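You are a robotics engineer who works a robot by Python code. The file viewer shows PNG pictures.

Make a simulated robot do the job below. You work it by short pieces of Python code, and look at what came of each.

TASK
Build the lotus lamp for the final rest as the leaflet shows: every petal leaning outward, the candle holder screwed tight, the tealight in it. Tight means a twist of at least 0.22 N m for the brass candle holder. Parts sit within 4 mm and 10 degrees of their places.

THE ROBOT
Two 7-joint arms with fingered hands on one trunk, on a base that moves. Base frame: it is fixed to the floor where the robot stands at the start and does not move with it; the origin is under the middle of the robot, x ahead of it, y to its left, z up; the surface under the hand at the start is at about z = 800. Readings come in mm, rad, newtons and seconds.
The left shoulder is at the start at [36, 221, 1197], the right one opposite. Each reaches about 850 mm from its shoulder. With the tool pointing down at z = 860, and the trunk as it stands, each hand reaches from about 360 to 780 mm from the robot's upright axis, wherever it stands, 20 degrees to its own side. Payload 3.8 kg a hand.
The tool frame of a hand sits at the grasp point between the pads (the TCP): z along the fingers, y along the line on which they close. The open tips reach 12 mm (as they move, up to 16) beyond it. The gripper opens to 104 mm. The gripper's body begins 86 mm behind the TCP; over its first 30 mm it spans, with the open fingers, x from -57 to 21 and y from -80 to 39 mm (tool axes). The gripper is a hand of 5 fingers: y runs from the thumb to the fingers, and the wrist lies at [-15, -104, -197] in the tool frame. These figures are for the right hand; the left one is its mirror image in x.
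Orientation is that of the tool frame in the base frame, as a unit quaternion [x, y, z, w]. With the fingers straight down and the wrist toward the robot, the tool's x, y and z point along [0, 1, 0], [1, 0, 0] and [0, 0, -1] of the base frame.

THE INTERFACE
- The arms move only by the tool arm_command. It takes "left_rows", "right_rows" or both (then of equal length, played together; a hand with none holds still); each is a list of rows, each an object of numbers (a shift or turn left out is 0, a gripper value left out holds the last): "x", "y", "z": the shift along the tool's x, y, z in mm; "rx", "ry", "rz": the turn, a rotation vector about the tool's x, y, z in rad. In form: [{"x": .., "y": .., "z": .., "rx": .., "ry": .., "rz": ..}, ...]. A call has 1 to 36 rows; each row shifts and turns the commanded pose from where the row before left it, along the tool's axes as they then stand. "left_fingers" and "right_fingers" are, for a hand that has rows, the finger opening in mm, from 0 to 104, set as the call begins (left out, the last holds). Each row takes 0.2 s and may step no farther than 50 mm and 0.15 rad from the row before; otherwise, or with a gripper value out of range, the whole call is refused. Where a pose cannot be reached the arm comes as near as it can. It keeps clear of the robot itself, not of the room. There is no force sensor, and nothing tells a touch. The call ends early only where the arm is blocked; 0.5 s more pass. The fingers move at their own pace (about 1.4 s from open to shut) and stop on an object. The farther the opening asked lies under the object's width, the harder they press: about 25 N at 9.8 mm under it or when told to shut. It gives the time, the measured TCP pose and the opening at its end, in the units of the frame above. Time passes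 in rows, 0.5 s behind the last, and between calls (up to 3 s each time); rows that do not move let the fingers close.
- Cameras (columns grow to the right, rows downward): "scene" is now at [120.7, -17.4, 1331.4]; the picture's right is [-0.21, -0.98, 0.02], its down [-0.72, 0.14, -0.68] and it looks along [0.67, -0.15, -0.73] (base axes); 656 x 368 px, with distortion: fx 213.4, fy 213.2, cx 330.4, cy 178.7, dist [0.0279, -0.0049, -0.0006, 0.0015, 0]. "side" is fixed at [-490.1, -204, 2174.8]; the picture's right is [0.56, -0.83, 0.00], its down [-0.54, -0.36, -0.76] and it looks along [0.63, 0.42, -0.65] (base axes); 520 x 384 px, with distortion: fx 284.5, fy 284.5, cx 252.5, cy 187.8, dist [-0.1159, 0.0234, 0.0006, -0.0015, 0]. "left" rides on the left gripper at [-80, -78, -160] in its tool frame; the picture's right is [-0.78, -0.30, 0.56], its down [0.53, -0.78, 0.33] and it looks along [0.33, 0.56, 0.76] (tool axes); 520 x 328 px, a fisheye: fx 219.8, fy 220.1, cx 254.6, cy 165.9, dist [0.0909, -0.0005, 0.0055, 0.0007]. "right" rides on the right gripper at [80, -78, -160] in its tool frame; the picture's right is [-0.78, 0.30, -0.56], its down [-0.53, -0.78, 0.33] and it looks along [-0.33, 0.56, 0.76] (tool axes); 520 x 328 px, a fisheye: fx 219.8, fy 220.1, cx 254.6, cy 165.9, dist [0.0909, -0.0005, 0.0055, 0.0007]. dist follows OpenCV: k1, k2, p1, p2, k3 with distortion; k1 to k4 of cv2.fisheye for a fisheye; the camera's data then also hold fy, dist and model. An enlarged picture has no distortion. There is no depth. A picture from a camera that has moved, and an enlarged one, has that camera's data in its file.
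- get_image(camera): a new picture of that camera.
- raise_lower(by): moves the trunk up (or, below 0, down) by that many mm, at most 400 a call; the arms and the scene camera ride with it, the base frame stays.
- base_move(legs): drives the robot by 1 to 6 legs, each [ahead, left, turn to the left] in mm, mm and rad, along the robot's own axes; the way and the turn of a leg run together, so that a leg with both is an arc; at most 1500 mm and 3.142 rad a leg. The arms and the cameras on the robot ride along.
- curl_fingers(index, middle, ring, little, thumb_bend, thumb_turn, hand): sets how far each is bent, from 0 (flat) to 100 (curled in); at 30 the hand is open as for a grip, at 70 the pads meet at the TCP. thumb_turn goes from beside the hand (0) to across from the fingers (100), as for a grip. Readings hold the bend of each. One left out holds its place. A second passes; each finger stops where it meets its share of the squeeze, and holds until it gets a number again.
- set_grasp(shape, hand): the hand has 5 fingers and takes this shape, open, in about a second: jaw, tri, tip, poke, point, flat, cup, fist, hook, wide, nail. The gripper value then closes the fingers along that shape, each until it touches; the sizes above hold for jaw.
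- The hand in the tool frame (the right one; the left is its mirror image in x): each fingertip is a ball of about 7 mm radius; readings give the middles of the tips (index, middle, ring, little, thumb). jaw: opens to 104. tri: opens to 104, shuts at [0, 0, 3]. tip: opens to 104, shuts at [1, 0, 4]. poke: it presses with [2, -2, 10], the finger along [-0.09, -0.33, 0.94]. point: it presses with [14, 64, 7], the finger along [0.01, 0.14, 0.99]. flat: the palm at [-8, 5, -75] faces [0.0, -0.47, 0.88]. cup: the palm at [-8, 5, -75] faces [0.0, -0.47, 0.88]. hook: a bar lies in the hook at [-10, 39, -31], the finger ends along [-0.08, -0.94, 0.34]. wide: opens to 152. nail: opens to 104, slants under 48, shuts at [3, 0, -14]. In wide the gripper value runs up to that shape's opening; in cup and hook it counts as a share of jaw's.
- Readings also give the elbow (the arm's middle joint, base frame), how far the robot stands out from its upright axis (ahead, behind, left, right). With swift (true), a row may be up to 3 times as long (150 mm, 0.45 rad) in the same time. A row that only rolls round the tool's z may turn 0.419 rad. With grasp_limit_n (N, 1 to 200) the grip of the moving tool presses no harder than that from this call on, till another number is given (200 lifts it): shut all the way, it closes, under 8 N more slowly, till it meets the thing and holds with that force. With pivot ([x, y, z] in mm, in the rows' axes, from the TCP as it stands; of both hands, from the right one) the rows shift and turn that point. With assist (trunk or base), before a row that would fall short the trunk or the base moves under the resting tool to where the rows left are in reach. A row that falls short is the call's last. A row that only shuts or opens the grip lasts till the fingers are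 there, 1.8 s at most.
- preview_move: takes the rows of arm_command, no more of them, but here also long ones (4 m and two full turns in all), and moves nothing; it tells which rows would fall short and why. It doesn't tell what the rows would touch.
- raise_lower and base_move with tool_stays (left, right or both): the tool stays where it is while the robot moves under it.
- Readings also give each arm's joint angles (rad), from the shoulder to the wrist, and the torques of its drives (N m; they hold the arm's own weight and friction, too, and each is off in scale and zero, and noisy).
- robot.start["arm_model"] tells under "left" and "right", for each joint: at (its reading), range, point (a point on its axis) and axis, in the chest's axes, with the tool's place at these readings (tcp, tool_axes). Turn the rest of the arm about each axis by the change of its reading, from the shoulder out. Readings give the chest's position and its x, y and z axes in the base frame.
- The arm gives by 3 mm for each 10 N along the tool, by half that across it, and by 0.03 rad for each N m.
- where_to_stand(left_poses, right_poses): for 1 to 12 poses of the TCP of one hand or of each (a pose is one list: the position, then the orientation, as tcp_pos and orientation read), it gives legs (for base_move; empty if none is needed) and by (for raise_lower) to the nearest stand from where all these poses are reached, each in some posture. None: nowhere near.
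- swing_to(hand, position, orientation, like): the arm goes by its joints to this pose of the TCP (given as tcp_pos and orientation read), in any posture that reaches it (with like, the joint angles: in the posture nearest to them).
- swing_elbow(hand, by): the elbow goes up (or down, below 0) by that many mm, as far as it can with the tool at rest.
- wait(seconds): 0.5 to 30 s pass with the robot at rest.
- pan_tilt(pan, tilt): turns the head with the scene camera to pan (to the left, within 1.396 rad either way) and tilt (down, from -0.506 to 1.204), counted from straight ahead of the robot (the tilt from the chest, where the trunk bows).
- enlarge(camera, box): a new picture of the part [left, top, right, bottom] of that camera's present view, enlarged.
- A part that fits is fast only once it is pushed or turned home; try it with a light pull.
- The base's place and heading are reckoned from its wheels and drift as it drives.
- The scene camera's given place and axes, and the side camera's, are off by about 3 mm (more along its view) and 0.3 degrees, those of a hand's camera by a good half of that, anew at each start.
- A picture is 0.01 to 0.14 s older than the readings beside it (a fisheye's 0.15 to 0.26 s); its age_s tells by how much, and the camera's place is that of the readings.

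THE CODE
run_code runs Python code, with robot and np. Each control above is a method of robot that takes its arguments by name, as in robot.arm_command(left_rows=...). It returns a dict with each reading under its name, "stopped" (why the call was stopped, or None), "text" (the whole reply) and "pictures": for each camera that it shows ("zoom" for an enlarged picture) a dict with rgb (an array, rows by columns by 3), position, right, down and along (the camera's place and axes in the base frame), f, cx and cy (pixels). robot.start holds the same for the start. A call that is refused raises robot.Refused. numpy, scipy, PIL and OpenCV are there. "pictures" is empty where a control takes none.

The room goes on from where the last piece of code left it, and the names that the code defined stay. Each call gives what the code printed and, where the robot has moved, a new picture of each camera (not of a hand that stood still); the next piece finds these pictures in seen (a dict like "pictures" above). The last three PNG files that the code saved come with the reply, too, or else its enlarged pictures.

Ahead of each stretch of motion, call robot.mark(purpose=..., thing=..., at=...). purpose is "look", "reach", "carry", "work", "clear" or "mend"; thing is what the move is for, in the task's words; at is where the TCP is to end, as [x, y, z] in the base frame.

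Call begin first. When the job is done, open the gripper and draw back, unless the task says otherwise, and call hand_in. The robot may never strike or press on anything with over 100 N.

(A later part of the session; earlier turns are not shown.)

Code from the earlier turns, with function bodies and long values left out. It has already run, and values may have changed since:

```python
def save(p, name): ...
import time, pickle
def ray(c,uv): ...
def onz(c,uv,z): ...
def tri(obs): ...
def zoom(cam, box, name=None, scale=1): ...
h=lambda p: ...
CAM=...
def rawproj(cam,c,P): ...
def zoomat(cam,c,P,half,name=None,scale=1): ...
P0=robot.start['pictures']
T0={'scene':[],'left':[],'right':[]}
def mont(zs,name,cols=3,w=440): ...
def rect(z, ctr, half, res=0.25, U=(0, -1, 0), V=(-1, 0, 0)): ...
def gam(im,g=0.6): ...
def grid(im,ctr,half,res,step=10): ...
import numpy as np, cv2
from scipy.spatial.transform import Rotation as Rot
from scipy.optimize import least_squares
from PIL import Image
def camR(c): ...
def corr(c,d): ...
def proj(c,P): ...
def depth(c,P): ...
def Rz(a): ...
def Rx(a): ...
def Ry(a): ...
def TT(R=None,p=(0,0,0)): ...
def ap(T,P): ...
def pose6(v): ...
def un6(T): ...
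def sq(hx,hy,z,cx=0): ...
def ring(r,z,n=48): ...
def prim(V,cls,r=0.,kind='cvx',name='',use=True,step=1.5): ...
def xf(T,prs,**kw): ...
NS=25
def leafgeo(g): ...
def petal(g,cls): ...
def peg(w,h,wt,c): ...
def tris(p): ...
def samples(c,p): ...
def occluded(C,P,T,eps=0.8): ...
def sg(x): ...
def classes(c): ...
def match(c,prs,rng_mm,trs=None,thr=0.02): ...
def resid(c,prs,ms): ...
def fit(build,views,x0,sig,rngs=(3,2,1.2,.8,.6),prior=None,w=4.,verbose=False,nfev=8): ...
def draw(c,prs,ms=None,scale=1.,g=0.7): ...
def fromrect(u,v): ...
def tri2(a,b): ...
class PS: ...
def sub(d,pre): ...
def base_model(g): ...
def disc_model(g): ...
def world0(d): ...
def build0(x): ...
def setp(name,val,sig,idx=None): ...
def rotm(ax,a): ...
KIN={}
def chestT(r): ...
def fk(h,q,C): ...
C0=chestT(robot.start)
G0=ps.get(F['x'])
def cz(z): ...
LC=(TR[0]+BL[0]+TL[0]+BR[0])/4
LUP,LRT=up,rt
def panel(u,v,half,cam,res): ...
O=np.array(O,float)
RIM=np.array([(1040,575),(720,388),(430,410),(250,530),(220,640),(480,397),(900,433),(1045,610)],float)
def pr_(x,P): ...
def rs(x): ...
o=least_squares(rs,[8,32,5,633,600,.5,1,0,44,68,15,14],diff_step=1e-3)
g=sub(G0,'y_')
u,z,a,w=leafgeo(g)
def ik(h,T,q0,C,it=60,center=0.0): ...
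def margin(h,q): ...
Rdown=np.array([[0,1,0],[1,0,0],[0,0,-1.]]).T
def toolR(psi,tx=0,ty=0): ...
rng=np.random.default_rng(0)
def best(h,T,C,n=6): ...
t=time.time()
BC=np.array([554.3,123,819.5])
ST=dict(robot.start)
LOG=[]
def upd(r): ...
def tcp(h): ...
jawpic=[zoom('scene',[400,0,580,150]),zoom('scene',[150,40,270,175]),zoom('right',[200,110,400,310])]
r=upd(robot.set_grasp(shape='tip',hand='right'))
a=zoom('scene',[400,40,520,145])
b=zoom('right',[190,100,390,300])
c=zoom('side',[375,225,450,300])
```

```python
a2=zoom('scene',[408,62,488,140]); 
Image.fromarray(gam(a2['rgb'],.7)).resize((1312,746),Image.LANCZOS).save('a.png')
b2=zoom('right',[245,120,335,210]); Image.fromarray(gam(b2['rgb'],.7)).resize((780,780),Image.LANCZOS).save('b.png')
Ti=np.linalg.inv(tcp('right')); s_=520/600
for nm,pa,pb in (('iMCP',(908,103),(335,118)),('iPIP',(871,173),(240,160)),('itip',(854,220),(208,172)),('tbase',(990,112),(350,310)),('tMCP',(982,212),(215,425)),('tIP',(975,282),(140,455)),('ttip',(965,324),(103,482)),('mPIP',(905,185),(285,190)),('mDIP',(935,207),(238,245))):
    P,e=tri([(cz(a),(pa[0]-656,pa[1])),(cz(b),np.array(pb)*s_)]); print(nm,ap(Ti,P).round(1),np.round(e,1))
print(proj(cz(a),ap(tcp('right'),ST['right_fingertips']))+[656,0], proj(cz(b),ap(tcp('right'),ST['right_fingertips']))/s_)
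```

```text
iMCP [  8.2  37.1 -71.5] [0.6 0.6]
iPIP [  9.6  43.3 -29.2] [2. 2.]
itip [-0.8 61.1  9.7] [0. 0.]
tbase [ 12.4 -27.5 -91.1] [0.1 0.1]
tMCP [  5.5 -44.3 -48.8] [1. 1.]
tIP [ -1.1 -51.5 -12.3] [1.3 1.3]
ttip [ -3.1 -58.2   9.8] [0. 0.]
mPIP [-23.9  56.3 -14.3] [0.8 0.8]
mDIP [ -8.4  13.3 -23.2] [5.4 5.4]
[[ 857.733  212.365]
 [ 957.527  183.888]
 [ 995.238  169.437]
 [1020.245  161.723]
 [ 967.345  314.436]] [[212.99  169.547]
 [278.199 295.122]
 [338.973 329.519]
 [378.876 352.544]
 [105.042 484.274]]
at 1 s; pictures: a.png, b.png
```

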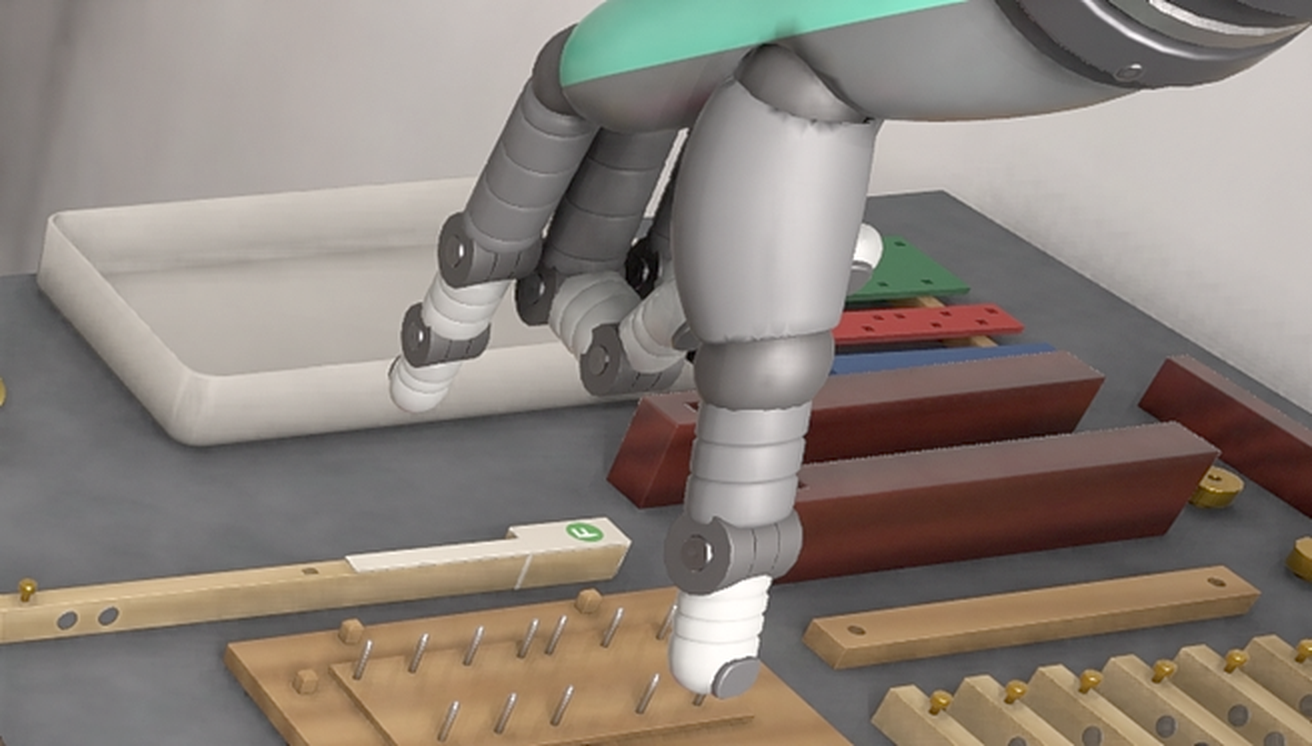

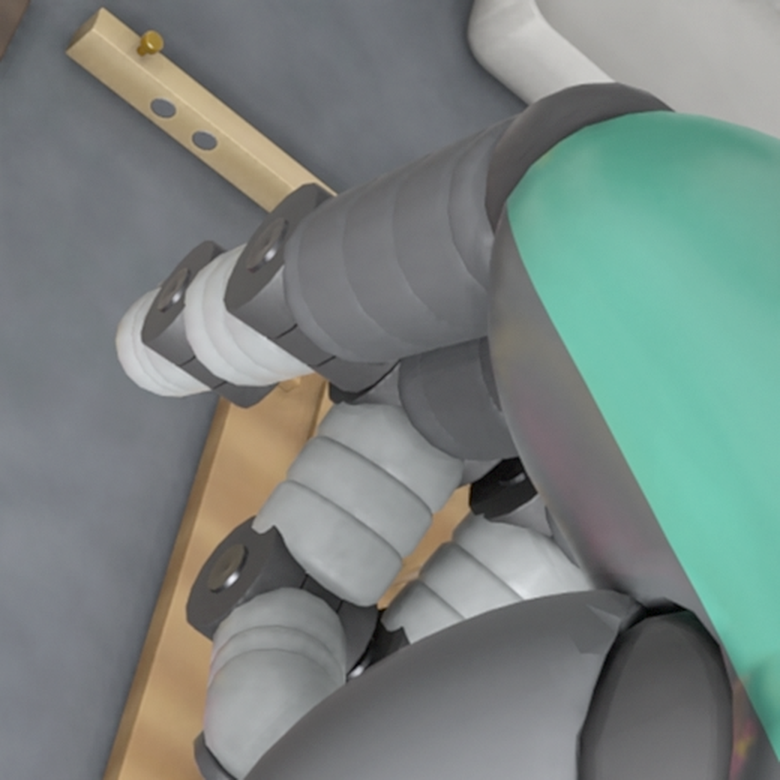

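```python
for nm,pa,pb in (('iPIP',(455,250),(265,243)),('iDIP',(415,335),(172,292)),('mDIP',(599,357),(228,569)),('rPIP',(641,266),(497,488)),('itip',(417,384),(160,345))):
    P,e=tri([(cz(a2),h(pa)),(cz(b2),np.array(pb)/1.5)]); print(nm,ap(Ti,P).round(1),np.round(e,1))
P,e=tri([(cz(a2),h((696,552))),(cz(b),np.array((122,440))*s_)]); print('tIP',ap(Ti,P).round(1),e)
def onx(z,uv,x):
    C=ap(Ti,z['position']); d=Ti[:3,:3]@ray(z,uv); return (C+d*(x-C[0])/d[0]).round(1)
print('mPIP',onx(cz(a2),h((535,297)),-2),'iMCP',onx(cz(a2),h((568,65)),10),'tMCP',onx(cz(a2),h((763,360)),2),'tbase',onx(cz(a2),h((795,95)),8))
print('mm/px at thumb',depth(cz(a2),ap(tcp('right'),[0,-50,-20]))/a2['f']/2, 'index',depth(cz(a2),ap(tcp('right'),[0,50,-20]))/a2['f']/2)
```

```text
iPIP [ 11.9  47.2 -30.5] [0.2 0.2]
iDIP [ 8.6 55.2 -6.5] [0.1 0.1]
mDIP [ -4.2  15.6 -20.6] [4.1 4.1]
rPIP [-29.1  41.1 -26.9] [2.9 2.9]
itip [ 0.2 60.   8.7] [0.4 0.4]
tIP [  6.2 -49.5 -11.8] [0.3615485069021168, 0.36154850690210594]
mPIP [ -2.   33.  -25.1] iMCP [ 10.   34.2 -73.9] tMCP [  2.  -39.9 -46.8] tbase [  8.  -25.8 -90.1]
mm/px at thumb 0.1961595904893034 index 0.22856850129977627
at 1 s; pictures: none, as the robot has not moved
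```

```python
def drawballs(z,c,P,r=7,col=(255,0,0),im=None):
    im=np.ascontiguousarray(gam(z['rgb'],.9)) if im is None else im
    for p in np.atleast_2d(P):
        d=p-c['position']; L=np.linalg.norm(d); d/=L; e1=np.cross(d,[0,0,1.]); e1/=np.linalg.norm(e1); e2=np.cross(d,e1); a=np.linspace(0,6.283,40)[:,None]
        uv=proj(c,p+r*(np.cos(a)*e1+np.sin(a)*e2)); cv2.polylines(im,[np.round(uv*16).astype(np.int32)],True,col,1,cv2.LINE_AA,4)
    return im
ims=[]
for h_,cam,fi in (('right','scene',0),('right','scene',4),('left','scene',4),('right','right',0),('right','right',4),('left','left',4)):
    P=ap(tcp(h_),ST[h_+'_fingertips'])[fi]; z=zoomat(cam,P0[cam],P,9 if cam=='scene' else 22)
    im=drawballs(z,z,P); im=drawballs(z,cz(z),P,col=(0,255,0),im=im); H_,W_=im.shape[:2]; ims.append(im[:,(W_-H_)//2:(W_+H_)//2])
mont(ims,'a.png',3,380)
```

```text
at 1 s; pictures: a.png
```

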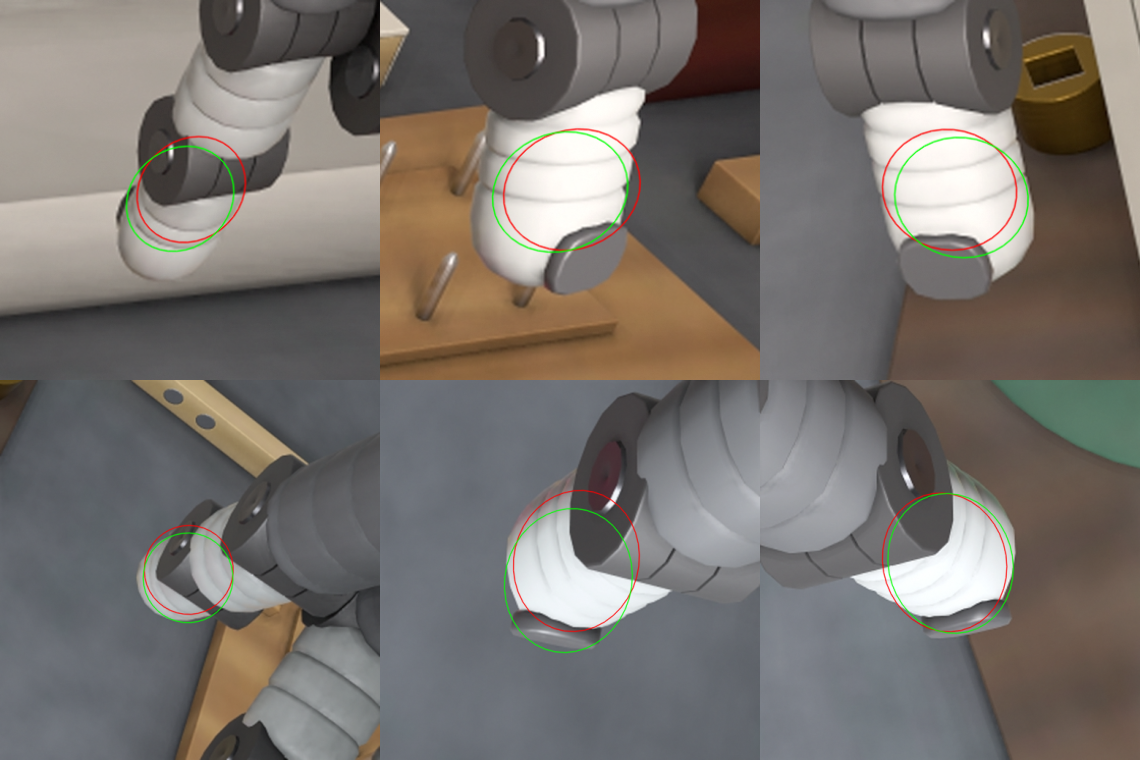

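```python
def gripR(h,opt,tilt=0,tx=0):
    # tool orientation in the petal frame (x = toward the leaf); tilt>0 leans the hand away from the leaf
    psi=(90 if h=='right' else -90)*(1 if opt=='A' else -1)
    return Ry(-tilt)@toolR(psi,tx)
def pegT(th,r,z): return TT(Rz(th),BC+Rz(th)@np.array([r,0,z]))
def gT(h,opt,tilt=0,tx=0,u=0,zb=9):
    R=gripR(h,opt,tilt,tx); return TT(R,np.array([u,0,zb])-R[:,2]*8)
t=time.time()
def m_(h,T,C): return best(h,T,C,3)[0]
for dx,dy,dz in ((0,0,0),(80,0,0),(80,60,0),(0,0,-80),(60,0,-80)):
    C=TT(None,[dx,dy,dz])@C0; print('--',dx,dy,dz)
    for h_,opt,ths in (('right','A',(45,0,-45,-90,-135,180)),('left','A',(0,45,90,135,180)),('right','B',(90,135,180,-135)),('left','B',(-90,-135,180))):
        print(h_,opt,'place',[(th,round(m_(h_,pegT(th,58,0)@gT(h_,opt),C),2)) for th in ths],'pick',[round(m_(h_,TT(None,[*G0['P%d'%i][:2],803])@gT(h_,opt),C),2) for i in range(8)])
    print('spacer',round(m_('left',TT(toolR(-35),[790,203,822]),C),2),'holder',round(m_('right',TT(toolR(10),[790,-335,822]),C),2))
print(time.time()-t)
print('leg',onz(dict(P0['scene']),np.array([197,343]),0), 'table edge',onz(dict(P0['scene']),np.array([[250,279],[430,240]]),795))
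```

```text
-- 0 0 0
right A place [(45, -1), (0, -1), (-45, 0.52), (-90, 0.57), (-135, 0.27), (180, -1)] pick [0.74, 0.77, 0.15, 0.84, 0.86, 0.84, -1, 0.56]
left A place [(0, 0.51), (45, 0.91), (90, 0.7), (135, 0.33), (180, 0.02)] pick [0.58, 0.42, 0.21, -1, 0.39, 0.14, -1, -1]
right B place [(90, 0.14), (135, 0.44), (180, 0.5), (-135, -1)] pick [0.03, -1, 0.14, 0.2, 0.26, 0.12, 0.38, 0.25]
left B place [(-90, 0.64), (-135, 0.78), (180, 0.73)] pick [-1, -1, -1, -1, -1, -1, -1, -1]
spacer -1 holder -1
-- 80 0 0
right A place [(45, -1), (0, -1), (-45, 0.02), (-90, -1), (-135, 0.06), (180, -1)] pick [0.44, 0.47, 0.54, 0.65, 0.02, 0.84, 0.11, 0.65]
left A place [(0, 0.74), (45, 0.78), (90, 0.46), (135, 0.31), (180, 0.04)] pick [0.66, 0.51, 0.31, 0.08, 0.56, 0.39, 0.17, -1]
right B place [(90, 0.26), (135, -1), (180, 0.61), (-135, 0.53)] pick [0.02, 0.08, 0.14, 0.04, 0.02, 0.33, 0.33, 0.02]
left B place [(-90, 0.52), (-135, 0.47), (180, 0.69)] pick [-1, -1, -1, -1, -1, -1, -1, -1]
spacer -1 holder 0.41
-- 80 60 0
right A place [(45, -1), (0, 0.64), (-45, 0.84), (-90, 0.48), (-135, 0.3), (180, 0.05)] pick [0.47, 0.54, 0.65, 0.68, 0.02, 0.88, 0.69, 0.68]
left A place [(0, 0.9), (45, 0.78), (90, 0.49), (135, 0.44), (180, 0.02)] pick [0.5, 0.32, 0.08, -1, 0.39, 0.17, -1, -1]
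right B place [(90, 0.45), (135, -1), (180, 0.8), (-135, 0.68)] pick [-1, 0.14, 0.19, 0.21, -1, 0.14, 0.34, 0.26]
left B place [(-90, 0.48), (-135, 0.52), (180, 0.7)] pick [-1, -1, -1, -1, -1, -1, -1, -1]
spacer 0.23 holder -1
-- 0 0 -80
right A place [(45, -1), (0, -1), (-45, -1), (-90, 0.58), (-135, 0.28), (180, -1)] pick [0.19, 0.18, 0.67, 0.81, 0.02, 0.68, 0.78, 0.59]
left A place [(0, 0.7), (45, 1.06), (90, 0.67), (135, 0.48), (180, 0.28)] pick [0.63, 0.46, 0.26, -1, 0.47, 0.26, -1, -1]
right B place [(90, 0.19), (135, 0.51), (180, 0.59), (-135, 0.27)] pick [-1, -1, 0.25, 0.19, -1, 0.02, 0.31, 0.16]
left B place [(-90, 0.64), (-135, 0.68), (180, 0.7)] pick [-1, -1, -1, -1, -1, -1, -1, -1]
spacer -1 holder -1
-- 60 0 -80
right A place [(45, -1), (0, 0.43), (-45, 0.72), (-90, 0.39), (-135, -1), (180, -1)] pick [0.39, 0.42, 0.49, 0.6, 0.77, 0.66, 0.64, 0.56]
left A place [(0, 0.82), (45, 0.77), (90, 0.42), (135, 0.33), (180, 0.11)] pick [0.69, 0.51, 0.32, 0.09, 0.59, 0.4, 0.18, -1]
right B place [(90, 0.28), (135, 0.58), (180, 0.68), (-135, -1)] pick [-1, 0.02, 0.22, 0.2, -1, 0.24, 0.06, 0.14]
left B place [(-90, 0.44), (-135, 0.44), (180, 0.67)] pick [-1, -1, -1, -1, -1, -1, -1, -1]
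spacer -1 holder 0.38
10.333633184432983
leg [373.977 575.078   0.   ] table edge [[ 326.144  124.404  795.   ]
 [ 332.926 -350.874  795.   ]]
at 1 s; pictures: none, as the robot has not moved
```

```python
def rotv(ax,a):
    a=np.asarray(a,float); K=np.array([[0,-ax[2],ax[1]],[ax[2],0,-ax[0]],[-ax[1],ax[0],0]]); return np.eye(3)+np.sin(a)[...,None,None]*K+(1-np.cos(a))[...,None,None]*(K@K)
def sp1(ax,u,v):
    u=u-(u@ax)[...,None]*ax; v=v-(v@ax)[...,None]*ax; return np.arctan2(np.cross(u,v)@ax,np.sum(u*v,-1))
def dav(R,a1,a2,a3):
    v=R@a3; c=v@a1-(a1@a2)*(a2@a3); A=a1@a3-(a1@a2)*(a2@a3); B=a1@np.cross(a2,a3); ph=np.arctan2(B,A); de=np.arccos(np.clip(c/np.hypot(A,B),-1,1)); out=[]
    for t2 in (ph+de,ph-de):
        R2=rotv(a2,t2); t1=sp1(a1,R2@a3,v); R3=np.swapaxes(rotv(a1,t1)@R2,-1,-2)@R; e=np.cross(a3,a2); t3=sp1(a3,np.broadcast_to(e,v.shape),R3@e); out.append(np.stack([t1,t2,t3],-1))
    return out
def ikall(h,T,C,n=72):
    k=KIN[h]; ax,pt=k['ax'],k['pt']; Tc=np.linalg.inv(C)@T@np.linalg.inv(k['T']); s=pt[1]; W=ap(Tc,pt[5])-s; e=pt[3]
    u=pt[5]-e; v=s-e; up=u-ax[3]*(u@ax[3]); vp=v-ax[3]*(v@ax[3]); d2=W@W-((u-v)@ax[3])**2
    c=(up@up+vp@vp-d2)/(2*np.linalg.norm(up)*np.linalg.norm(vp))
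    if abs(c)>1: return np.zeros((0,7))
    Q=[]
    for t4 in sp1(ax[3],u,v)+np.array([1,-1])*np.arccos(c):
        q4=(t4+k['at'][3]+np.pi)%(2*np.pi)-np.pi
        if not k['rg'][3,0]<q4<k['rg'][3,1]: continue
        R4=rotm(ax[3],t4); w=e+R4@u-s; R0=Rot.align_vectors([W],[w])[0].as_matrix(); Rs=rotv(W/np.linalg.norm(W),np.arange(n)*2*np.pi/n)@R0
        Rw=np.swapaxes(Rs@R4,-1,-2)@Tc[:3,:3]
        for a in dav(Rs,*ax[:3]):
            for b in dav(Rw,*ax[4:]): Q.append(np.c_[a,np.full(n,t4),b])
    if not Q: return np.zeros((0,7))
    Q=(np.concatenate(Q)+k['at']+np.pi)%(2*np.pi)-np.pi
    return Q[((Q>k['rg'][:,0])&(Q<k['rg'][:,1])).all(1)]
def bestq(h,T,C,br=-1):
    Q=ikall(h,T,C); k=KIN[h]
    if br: Q=Q[Q[:,5]*br>0]
    if len(Q)==0: return -1,None
    M=np.minimum(Q-k['rg'][:,0],k['rg'][:,1]-Q); M[:,3]=np.minimum(Q[:,3]-.45,k['rg'][3,1]-Q[:,3]); m=M.min(1); i=m.argmax(); return float(m[i]),Q[i]
m,q=bestq('right',TT(toolR(90),[420,-135,820]),C0); print(m,q,fk('right',q,C0)[0][:3])
def m_(h,T,C): return round(bestq(h,T,C)[0],2)
for dx,dy,dz in ((0,0,0),(50,0,0),(100,0,0),(60,60,0),(0,0,-80),(60,0,-80)):
    C=TT(None,[dx,dy,dz])@C0; print('--',dx,dy,dz)
    for h_,opt,ths in (('right','A',(45,0,-45,-90,-135,180)),('left','A',(0,45,90,135,180)),('right','B',(90,135,180,-135))):
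        print(h_,opt,'place',[(th,m_(h_,pegT(th,58,0)@gT(h_,opt),C)) for th in ths],'pick',[m_(h_,TT(None,[*G0['P%d'%i][:2],803])@gT(h_,opt),C) for i in range(8)])
    print('spacer',m_('left',TT(toolR(-35),[790,203,822]),C),'holder',m_('right',TT(toolR(10),[790,-335,822]),C))
```

```text
0.7346503259623494 [ 1.353  0.993 -1.711  1.779  1.902 -0.8   -1.055] [[  -1.      -0.       0.     420.054]
 [  -0.       1.      -0.    -135.012]
 [  -0.      -0.      -1.     820.141]]
-- 0 0 0
right A place [(45, -1), (0, -1), (-45, 0.57), (-90, 0.58), (-135, 0.27), (180, -1)] pick [0.74, 0.77, 0.84, 0.84, 0.86, 0.83, 0.75, 0.62]
left A place [(0, 0.1), (45, 0.9), (90, 0.77), (135, 0.53), (180, 0.27)] pick [0.65, 0.44, 0.21, -1, 0.42, 0.08, -1, -1]
right B place [(90, 0.14), (135, 0.48), (180, 0.56), (-135, -1)] pick [0.11, 0.16, 0.25, 0.35, 0.34, 0.38, 0.44, 0.45]
spacer -1 holder -1
-- 50 0 0
right A place [(45, -1), (0, 0.09), (-45, 0.69), (-90, 0.64), (-135, 0.3), (180, -1)] pick [0.55, 0.58, 0.65, 0.75, 0.95, 0.94, 0.89, 0.79]
left A place [(0, 0.61), (45, 0.91), (90, 0.57), (135, 0.47), (180, 0.14)] pick [0.71, 0.5, 0.29, 0.03, 0.56, 0.35, 0.06, -1]
right B place [(90, 0.23), (135, 0.54), (180, 0.66), (-135, 0.42)] pick [0.01, 0.08, 0.17, 0.27, 0.21, 0.27, 0.32, 0.43]
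spacer -1 holder -1
-- 100 0 0
right A place [(45, -1), (0, 0.51), (-45, 0.77), (-90, 0.64), (-135, 0.28), (180, -1)] pick [0.37, 0.4, 0.47, 0.58, 0.73, 0.76, 0.82, 0.84]
left A place [(0, 0.93), (45, 0.69), (90, 0.39), (135, 0.39), (180, 0.03)] pick [0.71, 0.54, 0.33, 0.1, 0.65, 0.45, 0.22, -1]
right B place [(90, 0.28), (135, 0.58), (180, 0.73), (-135, 0.59)] pick [0.03, 0.07, 0.15, 0.21, 0.1, 0.16, 0.25, 0.34]
spacer 0.21 holder 0.29
-- 60 60 0
right A place [(45, -1), (0, 0.46), (-45, 0.88), (-90, 0.74), (-135, 0.43), (180, 0.13)] pick [0.54, 0.61, 0.72, 0.81, 0.93, 0.89, 0.79, 0.71]
left A place [(0, 0.66), (45, 0.87), (90, 0.56), (135, 0.44), (180, 0.1)] pick [0.52, 0.3, 0.05, -1, 0.37, 0.11, -1, -1]
right B place [(90, 0.46), (135, 0.75), (180, 0.86), (-135, 0.67)] pick [0.08, 0.14, 0.25, 0.37, 0.24, 0.32, 0.4, 0.43]
spacer -1 holder -1
-- 0 0 -80
right A place [(45, -1), (0, -1), (-45, 0.62), (-90, 0.61), (-135, 0.28), (180, -1)] pick [0.63, 0.66, 0.72, 0.77, 0.89, 0.82, 0.77, 0.68]
left A place [(0, 0.32), (45, 1.0), (90, 0.67), (135, 0.5), (180, 0.29)] pick [0.68, 0.48, 0.26, -1, 0.5, 0.26, -1, -1]
right B place [(90, 0.19), (135, 0.51), (180, 0.61), (-135, 0.05)] pick [0.1, 0.16, 0.25, 0.31, 0.35, 0.36, 0.37, 0.38]
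spacer -1 holder -1
-- 60 0 -80
right A place [(45, -1), (0, 0.42), (-45, 0.75), (-90, 0.65), (-135, 0.31), (180, -1)] pick [0.39, 0.42, 0.49, 0.6, 0.78, 0.81, 0.8, 0.73]
left A place [(0, 0.8), (45, 0.77), (90, 0.42), (135, 0.42), (180, 0.15)] pick [0.72, 0.54, 0.33, 0.1, 0.63, 0.42, 0.19, -1]
right B place [(90, 0.28), (135, 0.58), (180, 0.71), (-135, 0.54)] pick [0.01, 0.03, 0.13, 0.25, 0.19, 0.24, 0.33, 0.31]
spacer -1 holder -0.04
at 1 s; pictures: none, as the robot has not moved
```

```python
def leafgrip(s_,beta):
    # thumb inside, index outside; beta: lean of the tool outward (deg)
    g=sub(G0,'y_'); u,z,a,w=leafgeo(g); p=np.array([np.interp(s_,np.linspace(0,1,NS),u),0,np.interp(s_,np.linspace(0,1,NS),z)])
    R=Ry(beta)@toolR(0); return TT(R,p-R[:,2]*8)
for dx,dy in ((0,0),(60,0),(90,0),(90,30)):
    C=TT(None,[dx,dy,0])@C0; print('--',dx,dy)
    for tl in (0,12,25):
        print(' pink tilt',tl,'R',[m_('right',pegT(th,58,0)@gT('right','A',tl),C) for th in (0,-45,-90,-135)],[m_('right',TT(None,[*G0['P%d'%i][:2],803])@gT('right','A',tl),C) for i in (2,3,6,7)],
          'L',[m_('left',pegT(th,58,0)@gT('left','A',tl),C) for th in (45,90,135,180)],[m_('left',TT(None,[*G0['P%d'%i][:2],803])@gT('left','A',tl),C) for i in (0,1,4,5)])
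    for h_,sg_ in (('right',-1),('left',1)):
        print(' yel foot',h_,[m_(h_,pegT(sg_*th,37,22)@gT(h_,'A',25),C) for th in (-22.5,22.5,67.5,112.5,157.5)],[m_(h_,TT(None,[*G0['Y%d'%i][:2],803])@gT(h_,'A',25),C) for i in range(8)])
        print(' yel leaf',h_,[m_(h_,pegT(th,37,22)@leafgrip(.55,25),C) for th in np.arange(-157.5,158,45)],[m_(h_,TT(None,[*G0['Y%d'%i][:2],803])@leafgrip(.55,25),C) for i in range(8)])
    print(' screw R',[(p_,m_('right',TT(toolR(p_),BC+[0,0,50]),C)) for p_ in range(-60,121,30)],'L',[(p_,m_('left',TT(toolR(p_),BC+[0,0,50]),C)) for p_ in range(-150,91,30)])
    print(' spacer',[m_('left',TT(toolR(p_,0,ty),[790,203,822]),C) for p_ in (-20,-40,-60) for ty in (0,-20,20)])
```

```text
-- 0 0
 pink tilt 0 R [-1, 0.57, 0.58, 0.27] [0.84, 0.84, 0.75, 0.62] L [0.9, 0.77, 0.53, 0.27] [0.65, 0.44, 0.42, 0.08]
 pink tilt 12 R [-0.06, 0.55, 0.43, 0.06] [0.67, 0.78, 0.98, 0.86] L [1.01, 0.79, 0.48, 0.34] [0.7, 0.5, 0.54, 0.33]
 pink tilt 25 R [0.46, 0.5, 0.25, -1] [0.54, 0.65, 0.9, 1.01] L [0.88, 0.66, 0.38, 0.22] [0.73, 0.53, 0.62, 0.42]
 yel foot right [0.35, 0.56, 0.36, -1, -1] [0.65, 0.71, 0.73, 0.73, 0.7, 0.65, 0.56, 0.42]
 yel leaf right [0.32, 0.14, 0.25, -1, -1, -1, -1, 0.06] [-1, -1, -1, -1, -1, -1, -1, -1]
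 yel foot left [0.74, 0.89, 0.77, 0.49, 0.29] [0.64, 0.55, 0.41, 0.2, -1, -1, -1, -1]
 yel leaf left [0.65, 0.74, 0.47, 0.31, 0.49, 0.64, 0.24, 0.42] [-1, -1, -1, -1, -1, -1, -1, -1]
 screw R [(-60, -1), (-30, 0.17), (0, 0.4), (30, 0.54), (60, 0.55), (90, 0.31), (120, -1)] L [(-150, -1), (-120, 0.31), (-90, 0.73), (-60, 1.02), (-30, 0.82), (0, 0.75), (30, 0.65), (60, 0.47), (90, 0.36)]
 spacer [-1, -1, -1, -1, -1, -1, -1, -1, -1]
-- 60 0
 pink tilt 0 R [0.23, 0.71, 0.65, 0.29] [0.61, 0.72, 0.89, 0.79] L [0.87, 0.53, 0.46, 0.12] [0.72, 0.51, 0.58, 0.37]
 pink tilt 12 R [0.52, 0.66, 0.5, 0.17] [0.47, 0.58, 0.82, 0.92] L [0.73, 0.55, 0.43, 0.32] [0.7, 0.54, 0.65, 0.45]
 pink tilt 25 R [0.62, 0.59, 0.34, -1] [0.35, 0.47, 0.66, 0.77] L [0.63, 0.57, 0.34, 0.26] [0.59, 0.55, 0.7, 0.5]
 yel foot right [0.61, 0.65, 0.44, 0.09, -1] [0.95, 1.02, 1.0, 1.0, 1.03, 0.99, 0.91, 0.81]
 yel leaf right [0.42, 0.05, 0.47, 0.25, -1, -1, -1, 0.23] [0.28, 0.43, 0.53, 0.58, 0.61, 0.61, 0.57, 0.51]
 yel foot left [0.99, 0.63, 0.53, 0.41, 0.3] [0.92, 0.79, 0.66, 0.51, 0.34, 0.12, -1, -1]
 yel leaf left [0.68, 0.77, 0.81, 0.79, 0.73, 0.63, 0.15, 0.56] [0.23, -0.15, -1, -1, -1, -1, -1, -1]
 screw R [(-60, 0.03), (-30, 0.27), (0, 0.47), (30, 0.62), (60, 0.67), (90, 0.59), (120, 0.3)] L [(-150, 0.47), (-120, 0.69), (-90, 0.95), (-60, 0.74), (-30, 0.56), (0, 0.51), (30, 0.57), (60, 0.43), (90, 0.26)]
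 spacer [-1, -1, 0.2, -1, -1, 0.18, -1, -1, -1]
-- 90 0
 pink tilt 0 R [0.48, 0.76, 0.65, 0.29] [0.51, 0.61, 0.87, 0.83] L [0.74, 0.42, 0.42, 0.05] [0.74, 0.54, 0.63, 0.43]
 pink tilt 12 R [0.6, 0.7, 0.49, 0.18] [0.37, 0.49, 0.7, 0.81] L [0.61, 0.44, 0.41, 0.23] [0.61, 0.55, 0.69, 0.49]
 pink tilt 25 R [0.67, 0.62, 0.33, 0.03] [0.27, 0.39, 0.56, 0.67] L [0.52, 0.51, 0.32, 0.3] [0.52, 0.56, 0.73, 0.52]
 yel foot right [0.67, 0.69, 0.45, 0.12, -1] [0.93, 0.88, 0.86, 0.86, 0.89, 0.93, 1.01, 0.96]
 yel leaf right [0.45, 0.03, 0.52, 0.36, 0.09, -1, 0.09, 0.27] [0.55, 0.66, 0.74, 0.79, 0.81, 0.81, 0.78, 0.72]
 yel foot left [0.84, 0.52, 0.43, 0.38, 0.31] [0.94, 0.85, 0.72, 0.57, 0.41, 0.23, -1, -1]
 yel leaf left [0.61, 0.79, 0.82, 0.82, 0.72, 0.62, 0.08, 0.5] [0.52, 0.34, 0.02, -1, -1, -1, -1, -1]
 screw R [(-60, 0.09), (-30, 0.28), (0, 0.49), (30, 0.65), (60, 0.71), (90, 0.65), (120, 0.46)] L [(-150, 0.53), (-120, 0.73), (-90, 0.85), (-60, 0.61), (-30, 0.45), (0, 0.4), (30, 0.49), (60, 0.41), (90, 0.18)]
 spacer [0.31, -1, 0.5, -0.15, -1, 0.49, -1, -1, 0.33]
-- 90 30
 pink tilt 0 R [0.58, 0.85, 0.69, 0.35] [0.56, 0.68, 0.89, 0.79] L [0.73, 0.43, 0.44, 0.03] [0.64, 0.43, 0.53, 0.32]
 pink tilt 12 R [0.69, 0.8, 0.57, 0.25] [0.43, 0.56, 0.75, 0.87] L [0.62, 0.47, 0.38, 0.23] [0.66, 0.45, 0.59, 0.38]
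 pink tilt 25 R [0.76, 0.72, 0.39, 0.12] [0.33, 0.46, 0.61, 0.74] L [0.53, 0.5, 0.35, 0.27] [0.6, 0.46, 0.63, 0.42]
 yel foot right [0.76, 0.78, 0.53, 0.21, -1] [0.9, 0.87, 0.86, 0.88, 0.92, 0.98, 1.0, 0.89]
 yel leaf right [0.54, 0.02, 0.58, 0.47, 0.25, 0.14, 0.22, 0.38] [0.62, 0.71, 0.77, 0.81, 0.81, 0.79, 0.75, 0.67]
 yel foot left [0.84, 0.53, 0.46, 0.4, 0.29] [0.9, 0.77, 0.62, 0.47, 0.29, 0.08, -1, -1]
 yel leaf left [0.65, 0.79, 0.79, 0.81, 0.71, 0.61, 0.04, 0.54] [0.41, 0.17, -1, -1, -1, -1, -1, -1]
 screw R [(-60, 0.18), (-30, 0.36), (0, 0.58), (30, 0.75), (60, 0.81), (90, 0.74), (120, 0.56)] L [(-150, 0.54), (-120, 0.74), (-90, 0.85), (-60, 0.62), (-30, 0.46), (0, 0.43), (30, 0.52), (60, 0.43), (90, 0.17)]
 spacer [0.32, -1, 0.48, -0.06, -1, 0.49, -1, -1, 0.35]
at 1 s; pictures: none, as the robot has not moved
```

```python
src2=r'''
from scipy.spatial import cKDTree
inv=np.linalg.inv
def rv(R): return Rot.from_matrix(R).as_rotvec()
def torows(T0,Ts):
    rows=[]; Tp=T0
    for T in Ts:
        D=inv(Tp)@T; w=rv(D[:3,:3]); rows.append(dict(zip(('x','y','z','rx','ry','rz'),[float(round(v,3)) for v in D[:3,3]]+[float(round(v,6)) for v in w]))); Tp=T
    return rows
def bez(P,s):
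    P=[np.asarray(p,float) for p in P]; s=np.asarray(s)[:,None]; Q=[p+0*s for p in P]
    while len(Q)>1: Q=[a*(1-s)+b*s for a,b in zip(Q,Q[1:])]
    return Q[0]
def sm(x): x=np.clip(x,0,1); return x*x*(3-2*x)
def curve(T0,T1,via=(),rot=(0,1),yaw=None,n=300):
    "dense poses; the turn runs over the share rot of the way; yaw: whole turn about the vertical in deg"
    s=np.linspace(0,1,n); P=bez([T0[:3,3],*via,T1[:3,3]],s); L=np.r_[0,np.cumsum(np.linalg.norm(np.diff(P,axis=0),axis=1))]; L=L/L[-1] if L[-1]>1e-6 else s
    u=np.clip((L-rot[0])/(rot[1]-rot[0]),0,1); u=.5*u+.5*sm(u)
    R0,R1=T0[:3,:3],T1[:3,:3]; y=0 if yaw is None else yaw
    w=rv(R0.T@Rz(-y)@R1)
    return [TT(Rz(y*a)@R0@Rot.from_rotvec(w*a).as_matrix(),p) for a,p in zip(u,P)]
def timed(Ts,v=36,w=.135,e0=.3,e1=.2,nmin=1):
    P=np.array([T[:3,3] for T in Ts]); dl=np.linalg.norm(np.diff(P,axis=0),axis=1); da=np.array([np.linalg.norm(rv(a[:3,:3].T@b[:3,:3])) for a,b in zip(Ts,Ts[1:])])
    c=np.r_[0,np.cumsum(np.maximum(dl/v,da/w)+1e-9)]; tot=c[-1]
    n=max(nmin,1)
    while True:
        k=np.arange(n); sp=np.minimum(1,np.minimum(e0+.35*k,e1+.3*(n-1-k)))
        if sp.sum()>=tot: break
        n+=1
    out=[]
    for x in np.cumsum(sp)/sp.sum()*tot:
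        i=min(np.searchsorted(c,x),len(c)-1); i=max(i,1); a=(x-c[i-1])/(c[i]-c[i-1]); A,B=Ts[i-1],Ts[i]
        out.append(TT(A[:3,:3]@Rot.from_rotvec(a*rv(A[:3,:3].T@B[:3,:3])).as_matrix(),A[:3,3]*(1-a)+B[:3,3]*a))
    return out
def line(T0,T1,n): 
    w=rv(T0[:3,:3].T@T1[:3,:3]); return [TT(T0[:3,:3]@Rot.from_rotvec(w*a).as_matrix(),T0[:3,3]*(1-a)+T1[:3,3]*a) for a in np.arange(1,n+1)/n]
def up(T,dz): return TT(None,[0,0,dz])@T
def shift(T,d): return TT(None,d)@T
def caps(pts,names):
    out=[]
    for a,b in zip(pts,pts[1:]):
        a=np.array(a,float); b=np.array(b,float); n=max(2,int(np.linalg.norm(a[:3]-b[:3])/(.6*min(a[3],b[3])))+1)
        out+=[a+(b-a)*t for t in np.linspace(0,1,n)]
    return [(o,names) for o in out]
HM={'open':dict(i=[(6,34,-74,10),(4,47,-30.5,9),(2,55,-6.5,7.5),(.2,59.5,8,6.5)],t=[(8,-26,-90,15),(4,-33,-68,16),(2,-40,-47,11.5),(0,-49.5,-12,9.5),(0,-58.5,8,7.3)],w=103),
    'shut':dict(i=[(6,34,-74,10),(4,33,-29,9),(2,24,-6,7.5),(.5,16.5,8,6.5)],t=[(8,-26,-90,15),(5,-27,-68,16),(2,-27,-46,11.5),(0,-23,-12,9.5),(0,-17.3,8,7.3)],w=20)}
def handS(h,op):
    a=(op-HM['shut']['w'])/(HM['open']['w']-HM['shut']['w']); S=[]
    for k,nm in (('i','index'),('t','thumb')): S+=caps(np.array(HM['shut'][k])*(1-a)+np.array(HM['open'][k])*a,nm)
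    S+=caps([(-12,36,-73,10),(-11,33,-25,9),(-10,11,-22,8),(-9,-5,-45,7)],'middle')+caps([(-29,35,-74,10),(-28,31,-29,9),(-27,8,-27,8),(-25,-8,-53,7)],'ring')+caps([(-46,28,-76,9),(-43,22,-38,8),(-40,3,-38,7.5),(-37,-10,-57,7)],'little')
    for x in (5,-16,-38): S+=caps([(x,28,-82,17),(x*.8-3,-15,-105,22),(x*.5-8,-45,-125,28)],'palm')
    S+=caps([(-15,-58,-137,42),(-15,-104,-197,62)],'wrist')+caps([(30,-95,-185,18),(85,-86,-172,28)],'camera')
    A=np.array([s[0] for s in S]); 
    if h=='left': A[:,0]*=-1
    return A,np.array([s[1] for s in S])
def cloud(prs,step=1.5):
    out=[]
    for p in prs:
        if p['kind']=='leaf':
            V=p['V']; T=[]
            for o in (0,NS):
                A=V[o:o+NS]; B=V[2*NS+o:3*NS+o]; T+=[np.stack([A[:-1],B[:-1],A[1:]],1),np.stack([B[:-1],B[1:],A[1:]],1)]
            T=np.concatenate(T)
        else: T=tris(p)
        if len(T)==0: continue
        ar=np.linalg.norm(np.cross(T[:,1]-T[:,0],T[:,2]-T[:,0]),axis=1)/2; n=int(2*ar.sum()/step**2)+10; g=np.random.default_rng(1)
        i=g.choice(len(T),n,p=ar/ar.sum()); a,b=g.random((2,n)); f=a+b>1; a[f]=1-a[f]; b[f]=1-b[f]
        Q=np.r_[T[i,0]+a[:,None]*(T[i,1]-T[i,0])+b[:,None]*(T[i,2]-T[i,0]),p['V']]
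        if p['r']: c=p['V'].mean(0); hw=np.abs(p['V']-c).max(0); Q=c+(Q-c)*(hw+p['r'])/hw
        out.append(Q)
    return np.concatenate(out)
def clear(h,Ts,op,held=None,skip=(),show=4,other=True):
    "least gaps of the hand (and of what it holds: name, pose in the tool) along the poses"
    S,N=handS(h,op); res={}; Ts=np.array(Ts)
    def put(k,d,i):
        if d<res.get(k,(1e9,))[0]: res[k]=(round(float(d),1),int(i))
    sets=[(S[:,:3],S[:,3],N)]
    if held is not None:
        Q=ap(held[1],CL[OBJ[held[0]]['m']][0][::6]); sets.append((Q,np.zeros(len(Q)),np.array(['held']*len(Q))))
    o='left' if h=='right' else 'right'; So,_=handS(o,ST[o+'_opening']); Po=ap(tcp(o),So[:,:3]); ro=So[:,3]
    W=ap(tcp(o),[15 if o=='left' else -15,-104,-197]); E=np.array(ST[o+'_elbow']); Po=np.r_[Po,W+(E-W)*np.linspace(0,1,10)[:,None]]; ro=np.r_[ro,[45]*9+[70]]
    for P,r,n in sets:
        X=np.einsum('tij,pj->tpi',Ts[:,:3,:3],P)+Ts[:,None,:3,3]; Xf=X.reshape(-1,3)
        def rec(name,d):
            d=d.reshape(X.shape[:2])-r; t,p=np.unravel_index(d.argmin(),d.shape); put((name,str(n[p])),d[t,p],t)
        if 'table' not in skip: rec('table',Xf[:,2]-W_['zt'])
        for name,ob in OBJ.items():
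            if name in skip or (held and name==held[0]): continue
            rec(name,CL[ob['m']][1].query(ap(inv(ob['T']),Xf),distance_upper_bound=110)[0])
        if other: dd,ii=cKDTree(Po).query(Xf,k=6); rec('other arm',(dd-ro[ii]).min(1))
    return sorted([(v[0],k[0],k[1],'row%d'%v[1]) for k,v in res.items()])[:show]
def dense(T0,Ts,n=3):
    out=[]; 
    for T in Ts: out+=line(T0,T,n); T0=T
    return out
def brief(r,hs=('left','right')):
    s='t %.1f stopped %s'%(r['clock'],r['stopped'])
    for h in hs: s+='\n %s %s op %.1f q %s elbow %s'%(h,r[h+'_tcp_pos'],r[h+'_opening'],np.round(r[h+'_joint angles'],2),np.round(r[h+'_elbow']))
    return s
def go(right=None,left=None,rf=None,lf=None,prev=False,quiet=False,**kw):
    a={}; n=max(len(right or []),len(left or []))
    for h,Ts,f in (('right',right,rf),('left',left,lf)):
        if Ts is None: continue
        rows=torows(tcp(h),Ts); rows+=[dict(x=0.)]*(n-len(rows)); a[h+'_rows']=rows
        if f is not None and not prev: a[h+'_fingers']=float(f)
    if prev:
        t=robot.preview_move(**a)['text']; print('preview',n,'rows:',' | '.join(l for l in t.split('\n') if 'fingertips' not in l)); return 'every row is in reach' in t
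    r=upd(robot.arm_command(**a,**kw)); hs=[h for h in ('left','right') if h+'_rows' in a]
    extra=[l for l in r['text'].split('\n') if ':' not in l or l.split(':')[0] not in robot.start]
    if not quiet: print(brief(r,hs),extra or '')
    for h,Ts in (('right',right),('left',left)):
        if Ts is not None and not quiet:
            print('  %s off by'%h,(tcp(h)[:3,3]-Ts[-1][:3,3]).round(2),np.degrees(rv(tcp(h)[:3,:3]@Ts[-1][:3,:3].T)).round(2))
    return r
'''
open('mov.py','w').write(src2); exec(src2)
W_={'zt':G0['zt']}
GP=sub(G0,'p_'); GY=sub(G0,'y_'); GB=sub(G0,'b_'); GD=sub(G0,'d_')
GS=dict(R=12,H=18,hw=10.7); GH=dict(R=22.5,H=18,ri=20,fl=6); GT=dict(R=19,H=16)
def spacer_model(g): return [prim(np.r_[ring(g['R'],0,32),ring(g['R'],g['H'],32)],'gold',name='spacer',step=1.2),prim(sq(g['hw']/2,g['hw']/2,g['H']),'any',kind='hole',name='hole',step=.8)]
def holder_model(g): return [prim(np.r_[ring(g['R'],0,48),ring(g['R'],g['H'],48)],'gold',name='holder',step=1.5),prim(ring(g['ri'],g['H'],48),'any',kind='hole',name='rim',step=1.5)]
def tea_model(g): return [prim(np.r_[ring(g['R'],0,48),ring(g['R'],g['H'],48)],'any',name='tea',step=1.5),prim(ring(g['R'],g['H'],48),'white',kind='loop',name='top',step=1.5)]
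def mkmodels():
    global MOD,CL
    MOD=dict(pink=petal(GP,'pink'),yellow=petal(GY,'yellow'),base=base_model(GB),disc=disc_model(GD),spacer=spacer_model(GS),holder=holder_model(GH),tea=tea_model(GT),
         leaflet=[prim(np.array([[a,b,c] for a in (-213,213) for b in (-153,153) for c in (-4,0)],float),'any',use=False)])
    CL={}
    for k,m in MOD.items(): Q=cloud(m,5 if k=='leaflet' else 1.5); CL[k]=(Q,cKDTree(Q))
mkmodels(); zt=W_['zt']
OBJ={}
for i in range(8):
    for nm,m in (('P','pink'),('Y','yellow')): q=G0[nm+str(i)]; OBJ[nm+str(i)]=dict(m=m,T=pose6([q[0],q[1],zt,q[2]]))
OBJ['base']=dict(m='base',T=pose6([*G0['B'][:2],zt+GB['H'],G0['B'][2]])); OBJ['disc']=dict(m='disc',T=pose6([*G0['D'][:2],zt,G0['D'][2]]))
OBJ['leaflet']=dict(m='leaflet',T=TT(np.array([LRT,LUP,np.cross(LRT,LUP)]).T,LC))
hp=onz(cz(T0['right'][8]),np.array([335,68])*1.3,zt+18); print(hp)
OBJ['spacer']=dict(m='spacer',T=pose6([795,204,zt,0])); OBJ['holder']=dict(m='holder',T=pose6([*hp[:2],zt,0])); OBJ['tea']=dict(m='tea',T=pose6([733,-294,zt,0]))
# holder, tealight and spacer from the standing cameras
vs=[zoomat('scene',P0['scene'],[770,-315,815],18),zoomat('right',P0['right'],[760,-315,815],30),T0['left'][8],zoomat('scene',P0['scene'],[795,204,815],12)]
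p2=PS(); p2.add('H',hp[:2],3); p2.add('T',[733,-294],3); p2.add('S',[795,204,10],[3,3,8])
for k,g in (('h_',GH),('t_',GT),('s_',GS)):
    for a,b in g.items(): p2.add(k+a,float(b),1.5)
def b2_(x):
    d=p2.get(x); prs=xf(pose6([*d['H'],zt]),holder_model(sub(d,'h_')))+xf(pose6([*d['T'],zt]),tea_model(sub(d,'t_')))+xf(pose6([*d['S'][:2],zt,d['S'][2]]),spacer_model(sub(d,'s_')))
    prs+=xf(OBJ['leaflet']['T'],MOD['leaflet'])+xf(OBJ['Y6']['T'],MOD['yellow'],use=False)
    return [prs]*4,[cz(v) for v in vs]
F2=fit(b2_,vs,p2.x,p2.s,rngs=(4,3,2,1.5,1)); d=p2.get(F2['x']); print(d,F2['mad']); prs,cs=b2_(F2['x'])
mont([draw(c,p,m) for c,p,m in zip(cs,prs,F2['M'])],'a.png',2,560)
```

```text
[ 807.999 -338.127  821.361]
{'H': array([ 806.81, -338.7 ]), 'T': array([ 730.492, -292.984]), 'S': array([797.963, 205.95 ,  18.42 ]), 'h_R': np.float64(22.697407420382234), 'h_H': np.float64(18.419931540681723), 'h_ri': np.float64(20.384077597583865), 'h_fl': np.float64(6.0), 't_R': np.float64(18.928661177706903), 't_H': np.float64(20.384473285532177), 's_R': np.float64(11.950063914225561), 's_H': np.float64(15.738267408751481), 's_hw': np.float64(10.68649967532791)} 0.09369012945511807
at 1 s; pictures: a.png
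```

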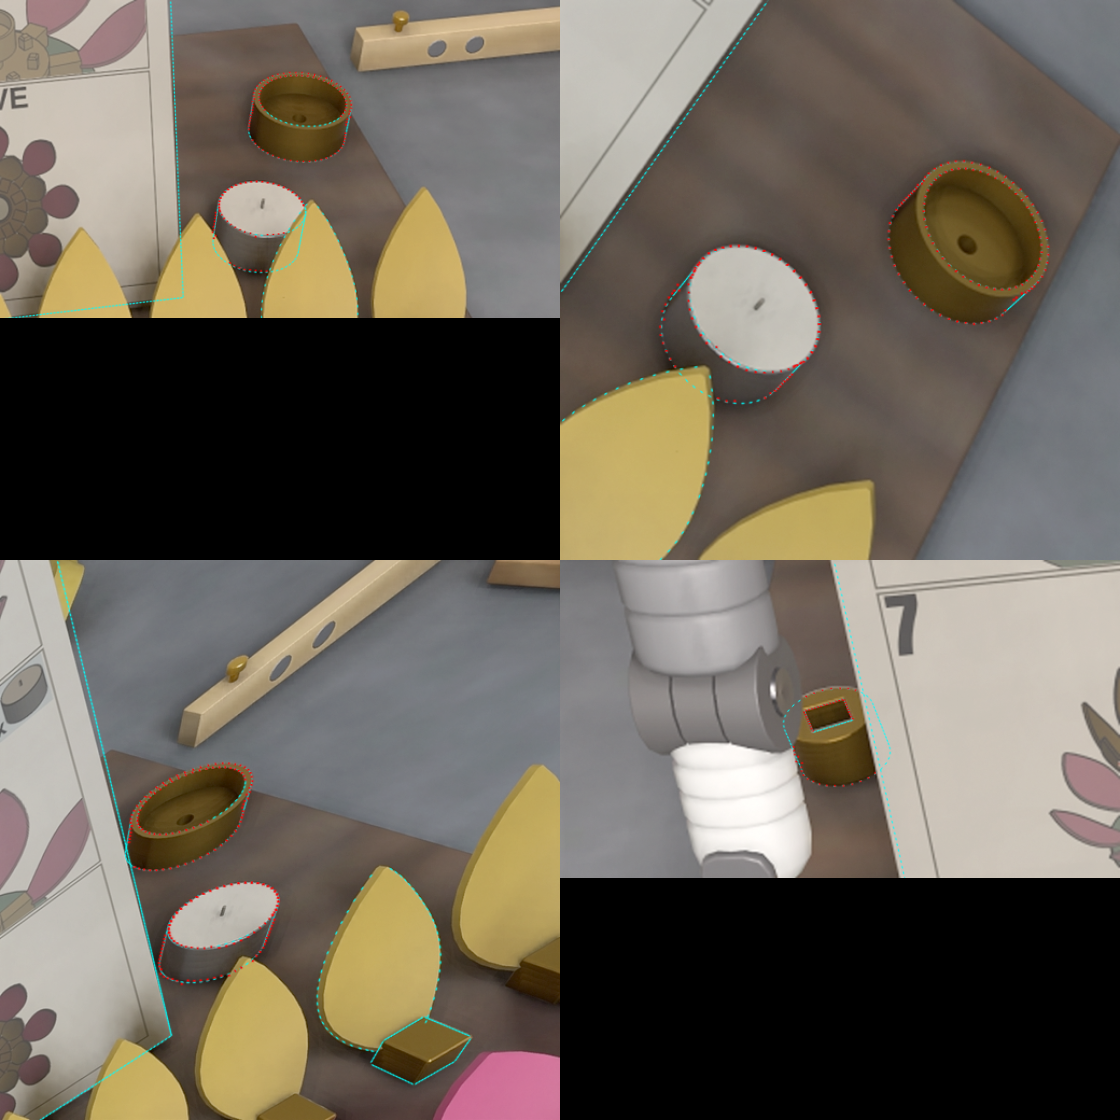

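```python
GH.update(R=22.7,H=18.4,ri=20.3); GT.update(R=19,H=19.5); GS.update(H=16); mkmodels()
OBJ['spacer']['T']=pose6([798,206,zt,18.4]); OBJ['holder']['T']=pose6([806.8,-338.7,zt,0]); OBJ['tea']['T']=pose6([730.5,-293,zt,0])
def rawray(cam,c,uv):
    C=CAM[cam]; K=np.array([[C['fx'],0,C['cx']],[0,C['fy'],C['cy']],[0,0,1]]); p=np.array(uv,float).reshape(1,1,2)
    q=(cv2.fisheye.undistortPoints(p,K,C['dist']) if C['fish'] else cv2.undistortPoints(p,K,C['dist'])).ravel(); d=camR(c)@np.r_[q,1]; return d/np.linalg.norm(d)
for z_ in (200,400,600,800):
    print(z_,[(P0[c]['position']+rawray(c,P0[c],uv)*(z_-P0[c]['position'][2])/rawray(c,P0[c],uv)[2]).round() for c,uv in (('scene',(345,341)),('left',(470,277)),('left',(400,310)),('right',(20,241)),('right',(80,285)))])
a=zoom('side',[190,210,360,384]); b=zoom('scene',[140,250,460,368]); mont([gam(a['rgb']),gam(b['rgb'])],'a.png',2,600)
for dx in (85,100):
    C=TT(None,[dx,0,0])@C0
    print(dx,'holder',[m_('right',TT(toolR(p_,tx),[807,-339,823]),C) for p_ in (-20,0,20) for tx in (0,10)],'spacer',[m_('left',TT(toolR(p_,0,ty),[798,206,822]),C) for p_ in (-20,-40,-60) for ty in (0,15)])
```

```text
200 [array([ 223., -122.,  200.]), array([ 200., -179.,  200.]), array([209., 117., 200.]), array([227., 111., 200.]), array([ 198., -185.,  200.])]
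400 [array([ 205., -104.,  400.]), array([ 247., -138.,  400.]), array([254., 100., 400.]), array([259.,  44., 400.]), array([ 236., -196.,  400.])]
600 [array([187., -85., 600.]), array([294., -97., 600.]), array([299.,  83., 600.]), array([291., -23., 600.]), array([ 273., -207.,  600.])]
800 [array([169., -67., 800.]), array([341., -56., 800.]), array([345.,  66., 800.]), array([323., -90., 800.]), array([ 310., -219.,  800.])]
85 holder [0.04, -1, -0.15, -1, -1, -1] spacer [0.14, 0.35, -1, 0.27, -1, -0.15]
100 holder [0.26, -1, 0.18, -1, -1, -1] spacer [0.33, 0.49, -0.08, 0.43, -1, 0.18]
at 1 s; pictures: a.png
```

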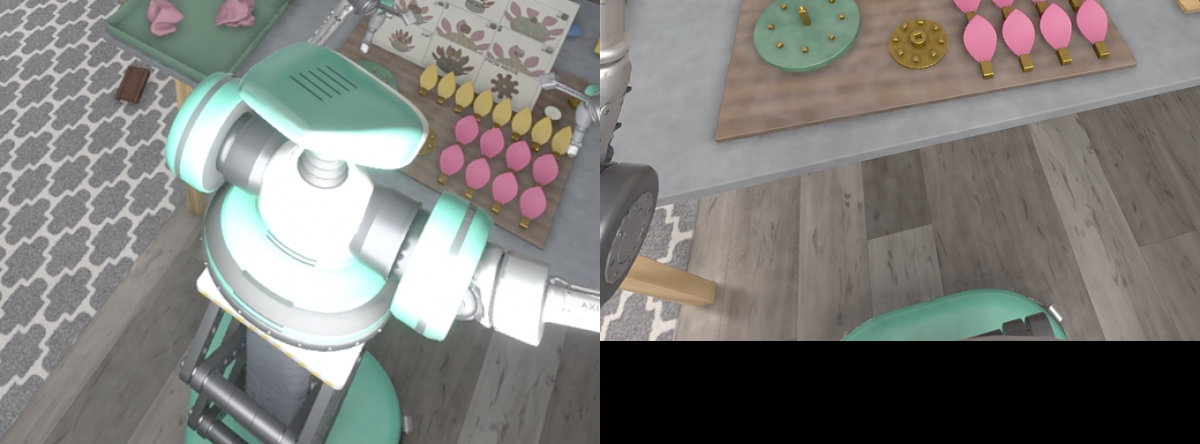

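```python
robot.mark(purpose='reach',thing='pink petal',at=[420,-317,820])
r=upd(robot.base_move(legs=[[100,0,0]])); print(brief(r), r['robot x, y, heading'], r['chest position'], r['chest axes'], list(r['pictures']))
```

```text
t 2.5 stopped None
 left [614.1, 109.6, 1062.9] op 103.8 q [ 0.81  0.1  -0.35  1.97  0.13 -2.    0.4 ] elbow [346. 242. 996.]
 right [571.2, -324.2, 1102.0] op 103.7 q [-0.11  1.85  0.39  2.07  1.51 -1.07  0.69] elbow [ 182. -498. 1283.] [98.0, -0.2, 0.001] [93.4, -0.3, 1200.2] [[0.9961, 0.0005, -0.0884], [-0.0005, 1.0, 0.0001], [0.0884, 0.0, 0.9961]] []
at 3 s; pictures: scene, right, left, side
```

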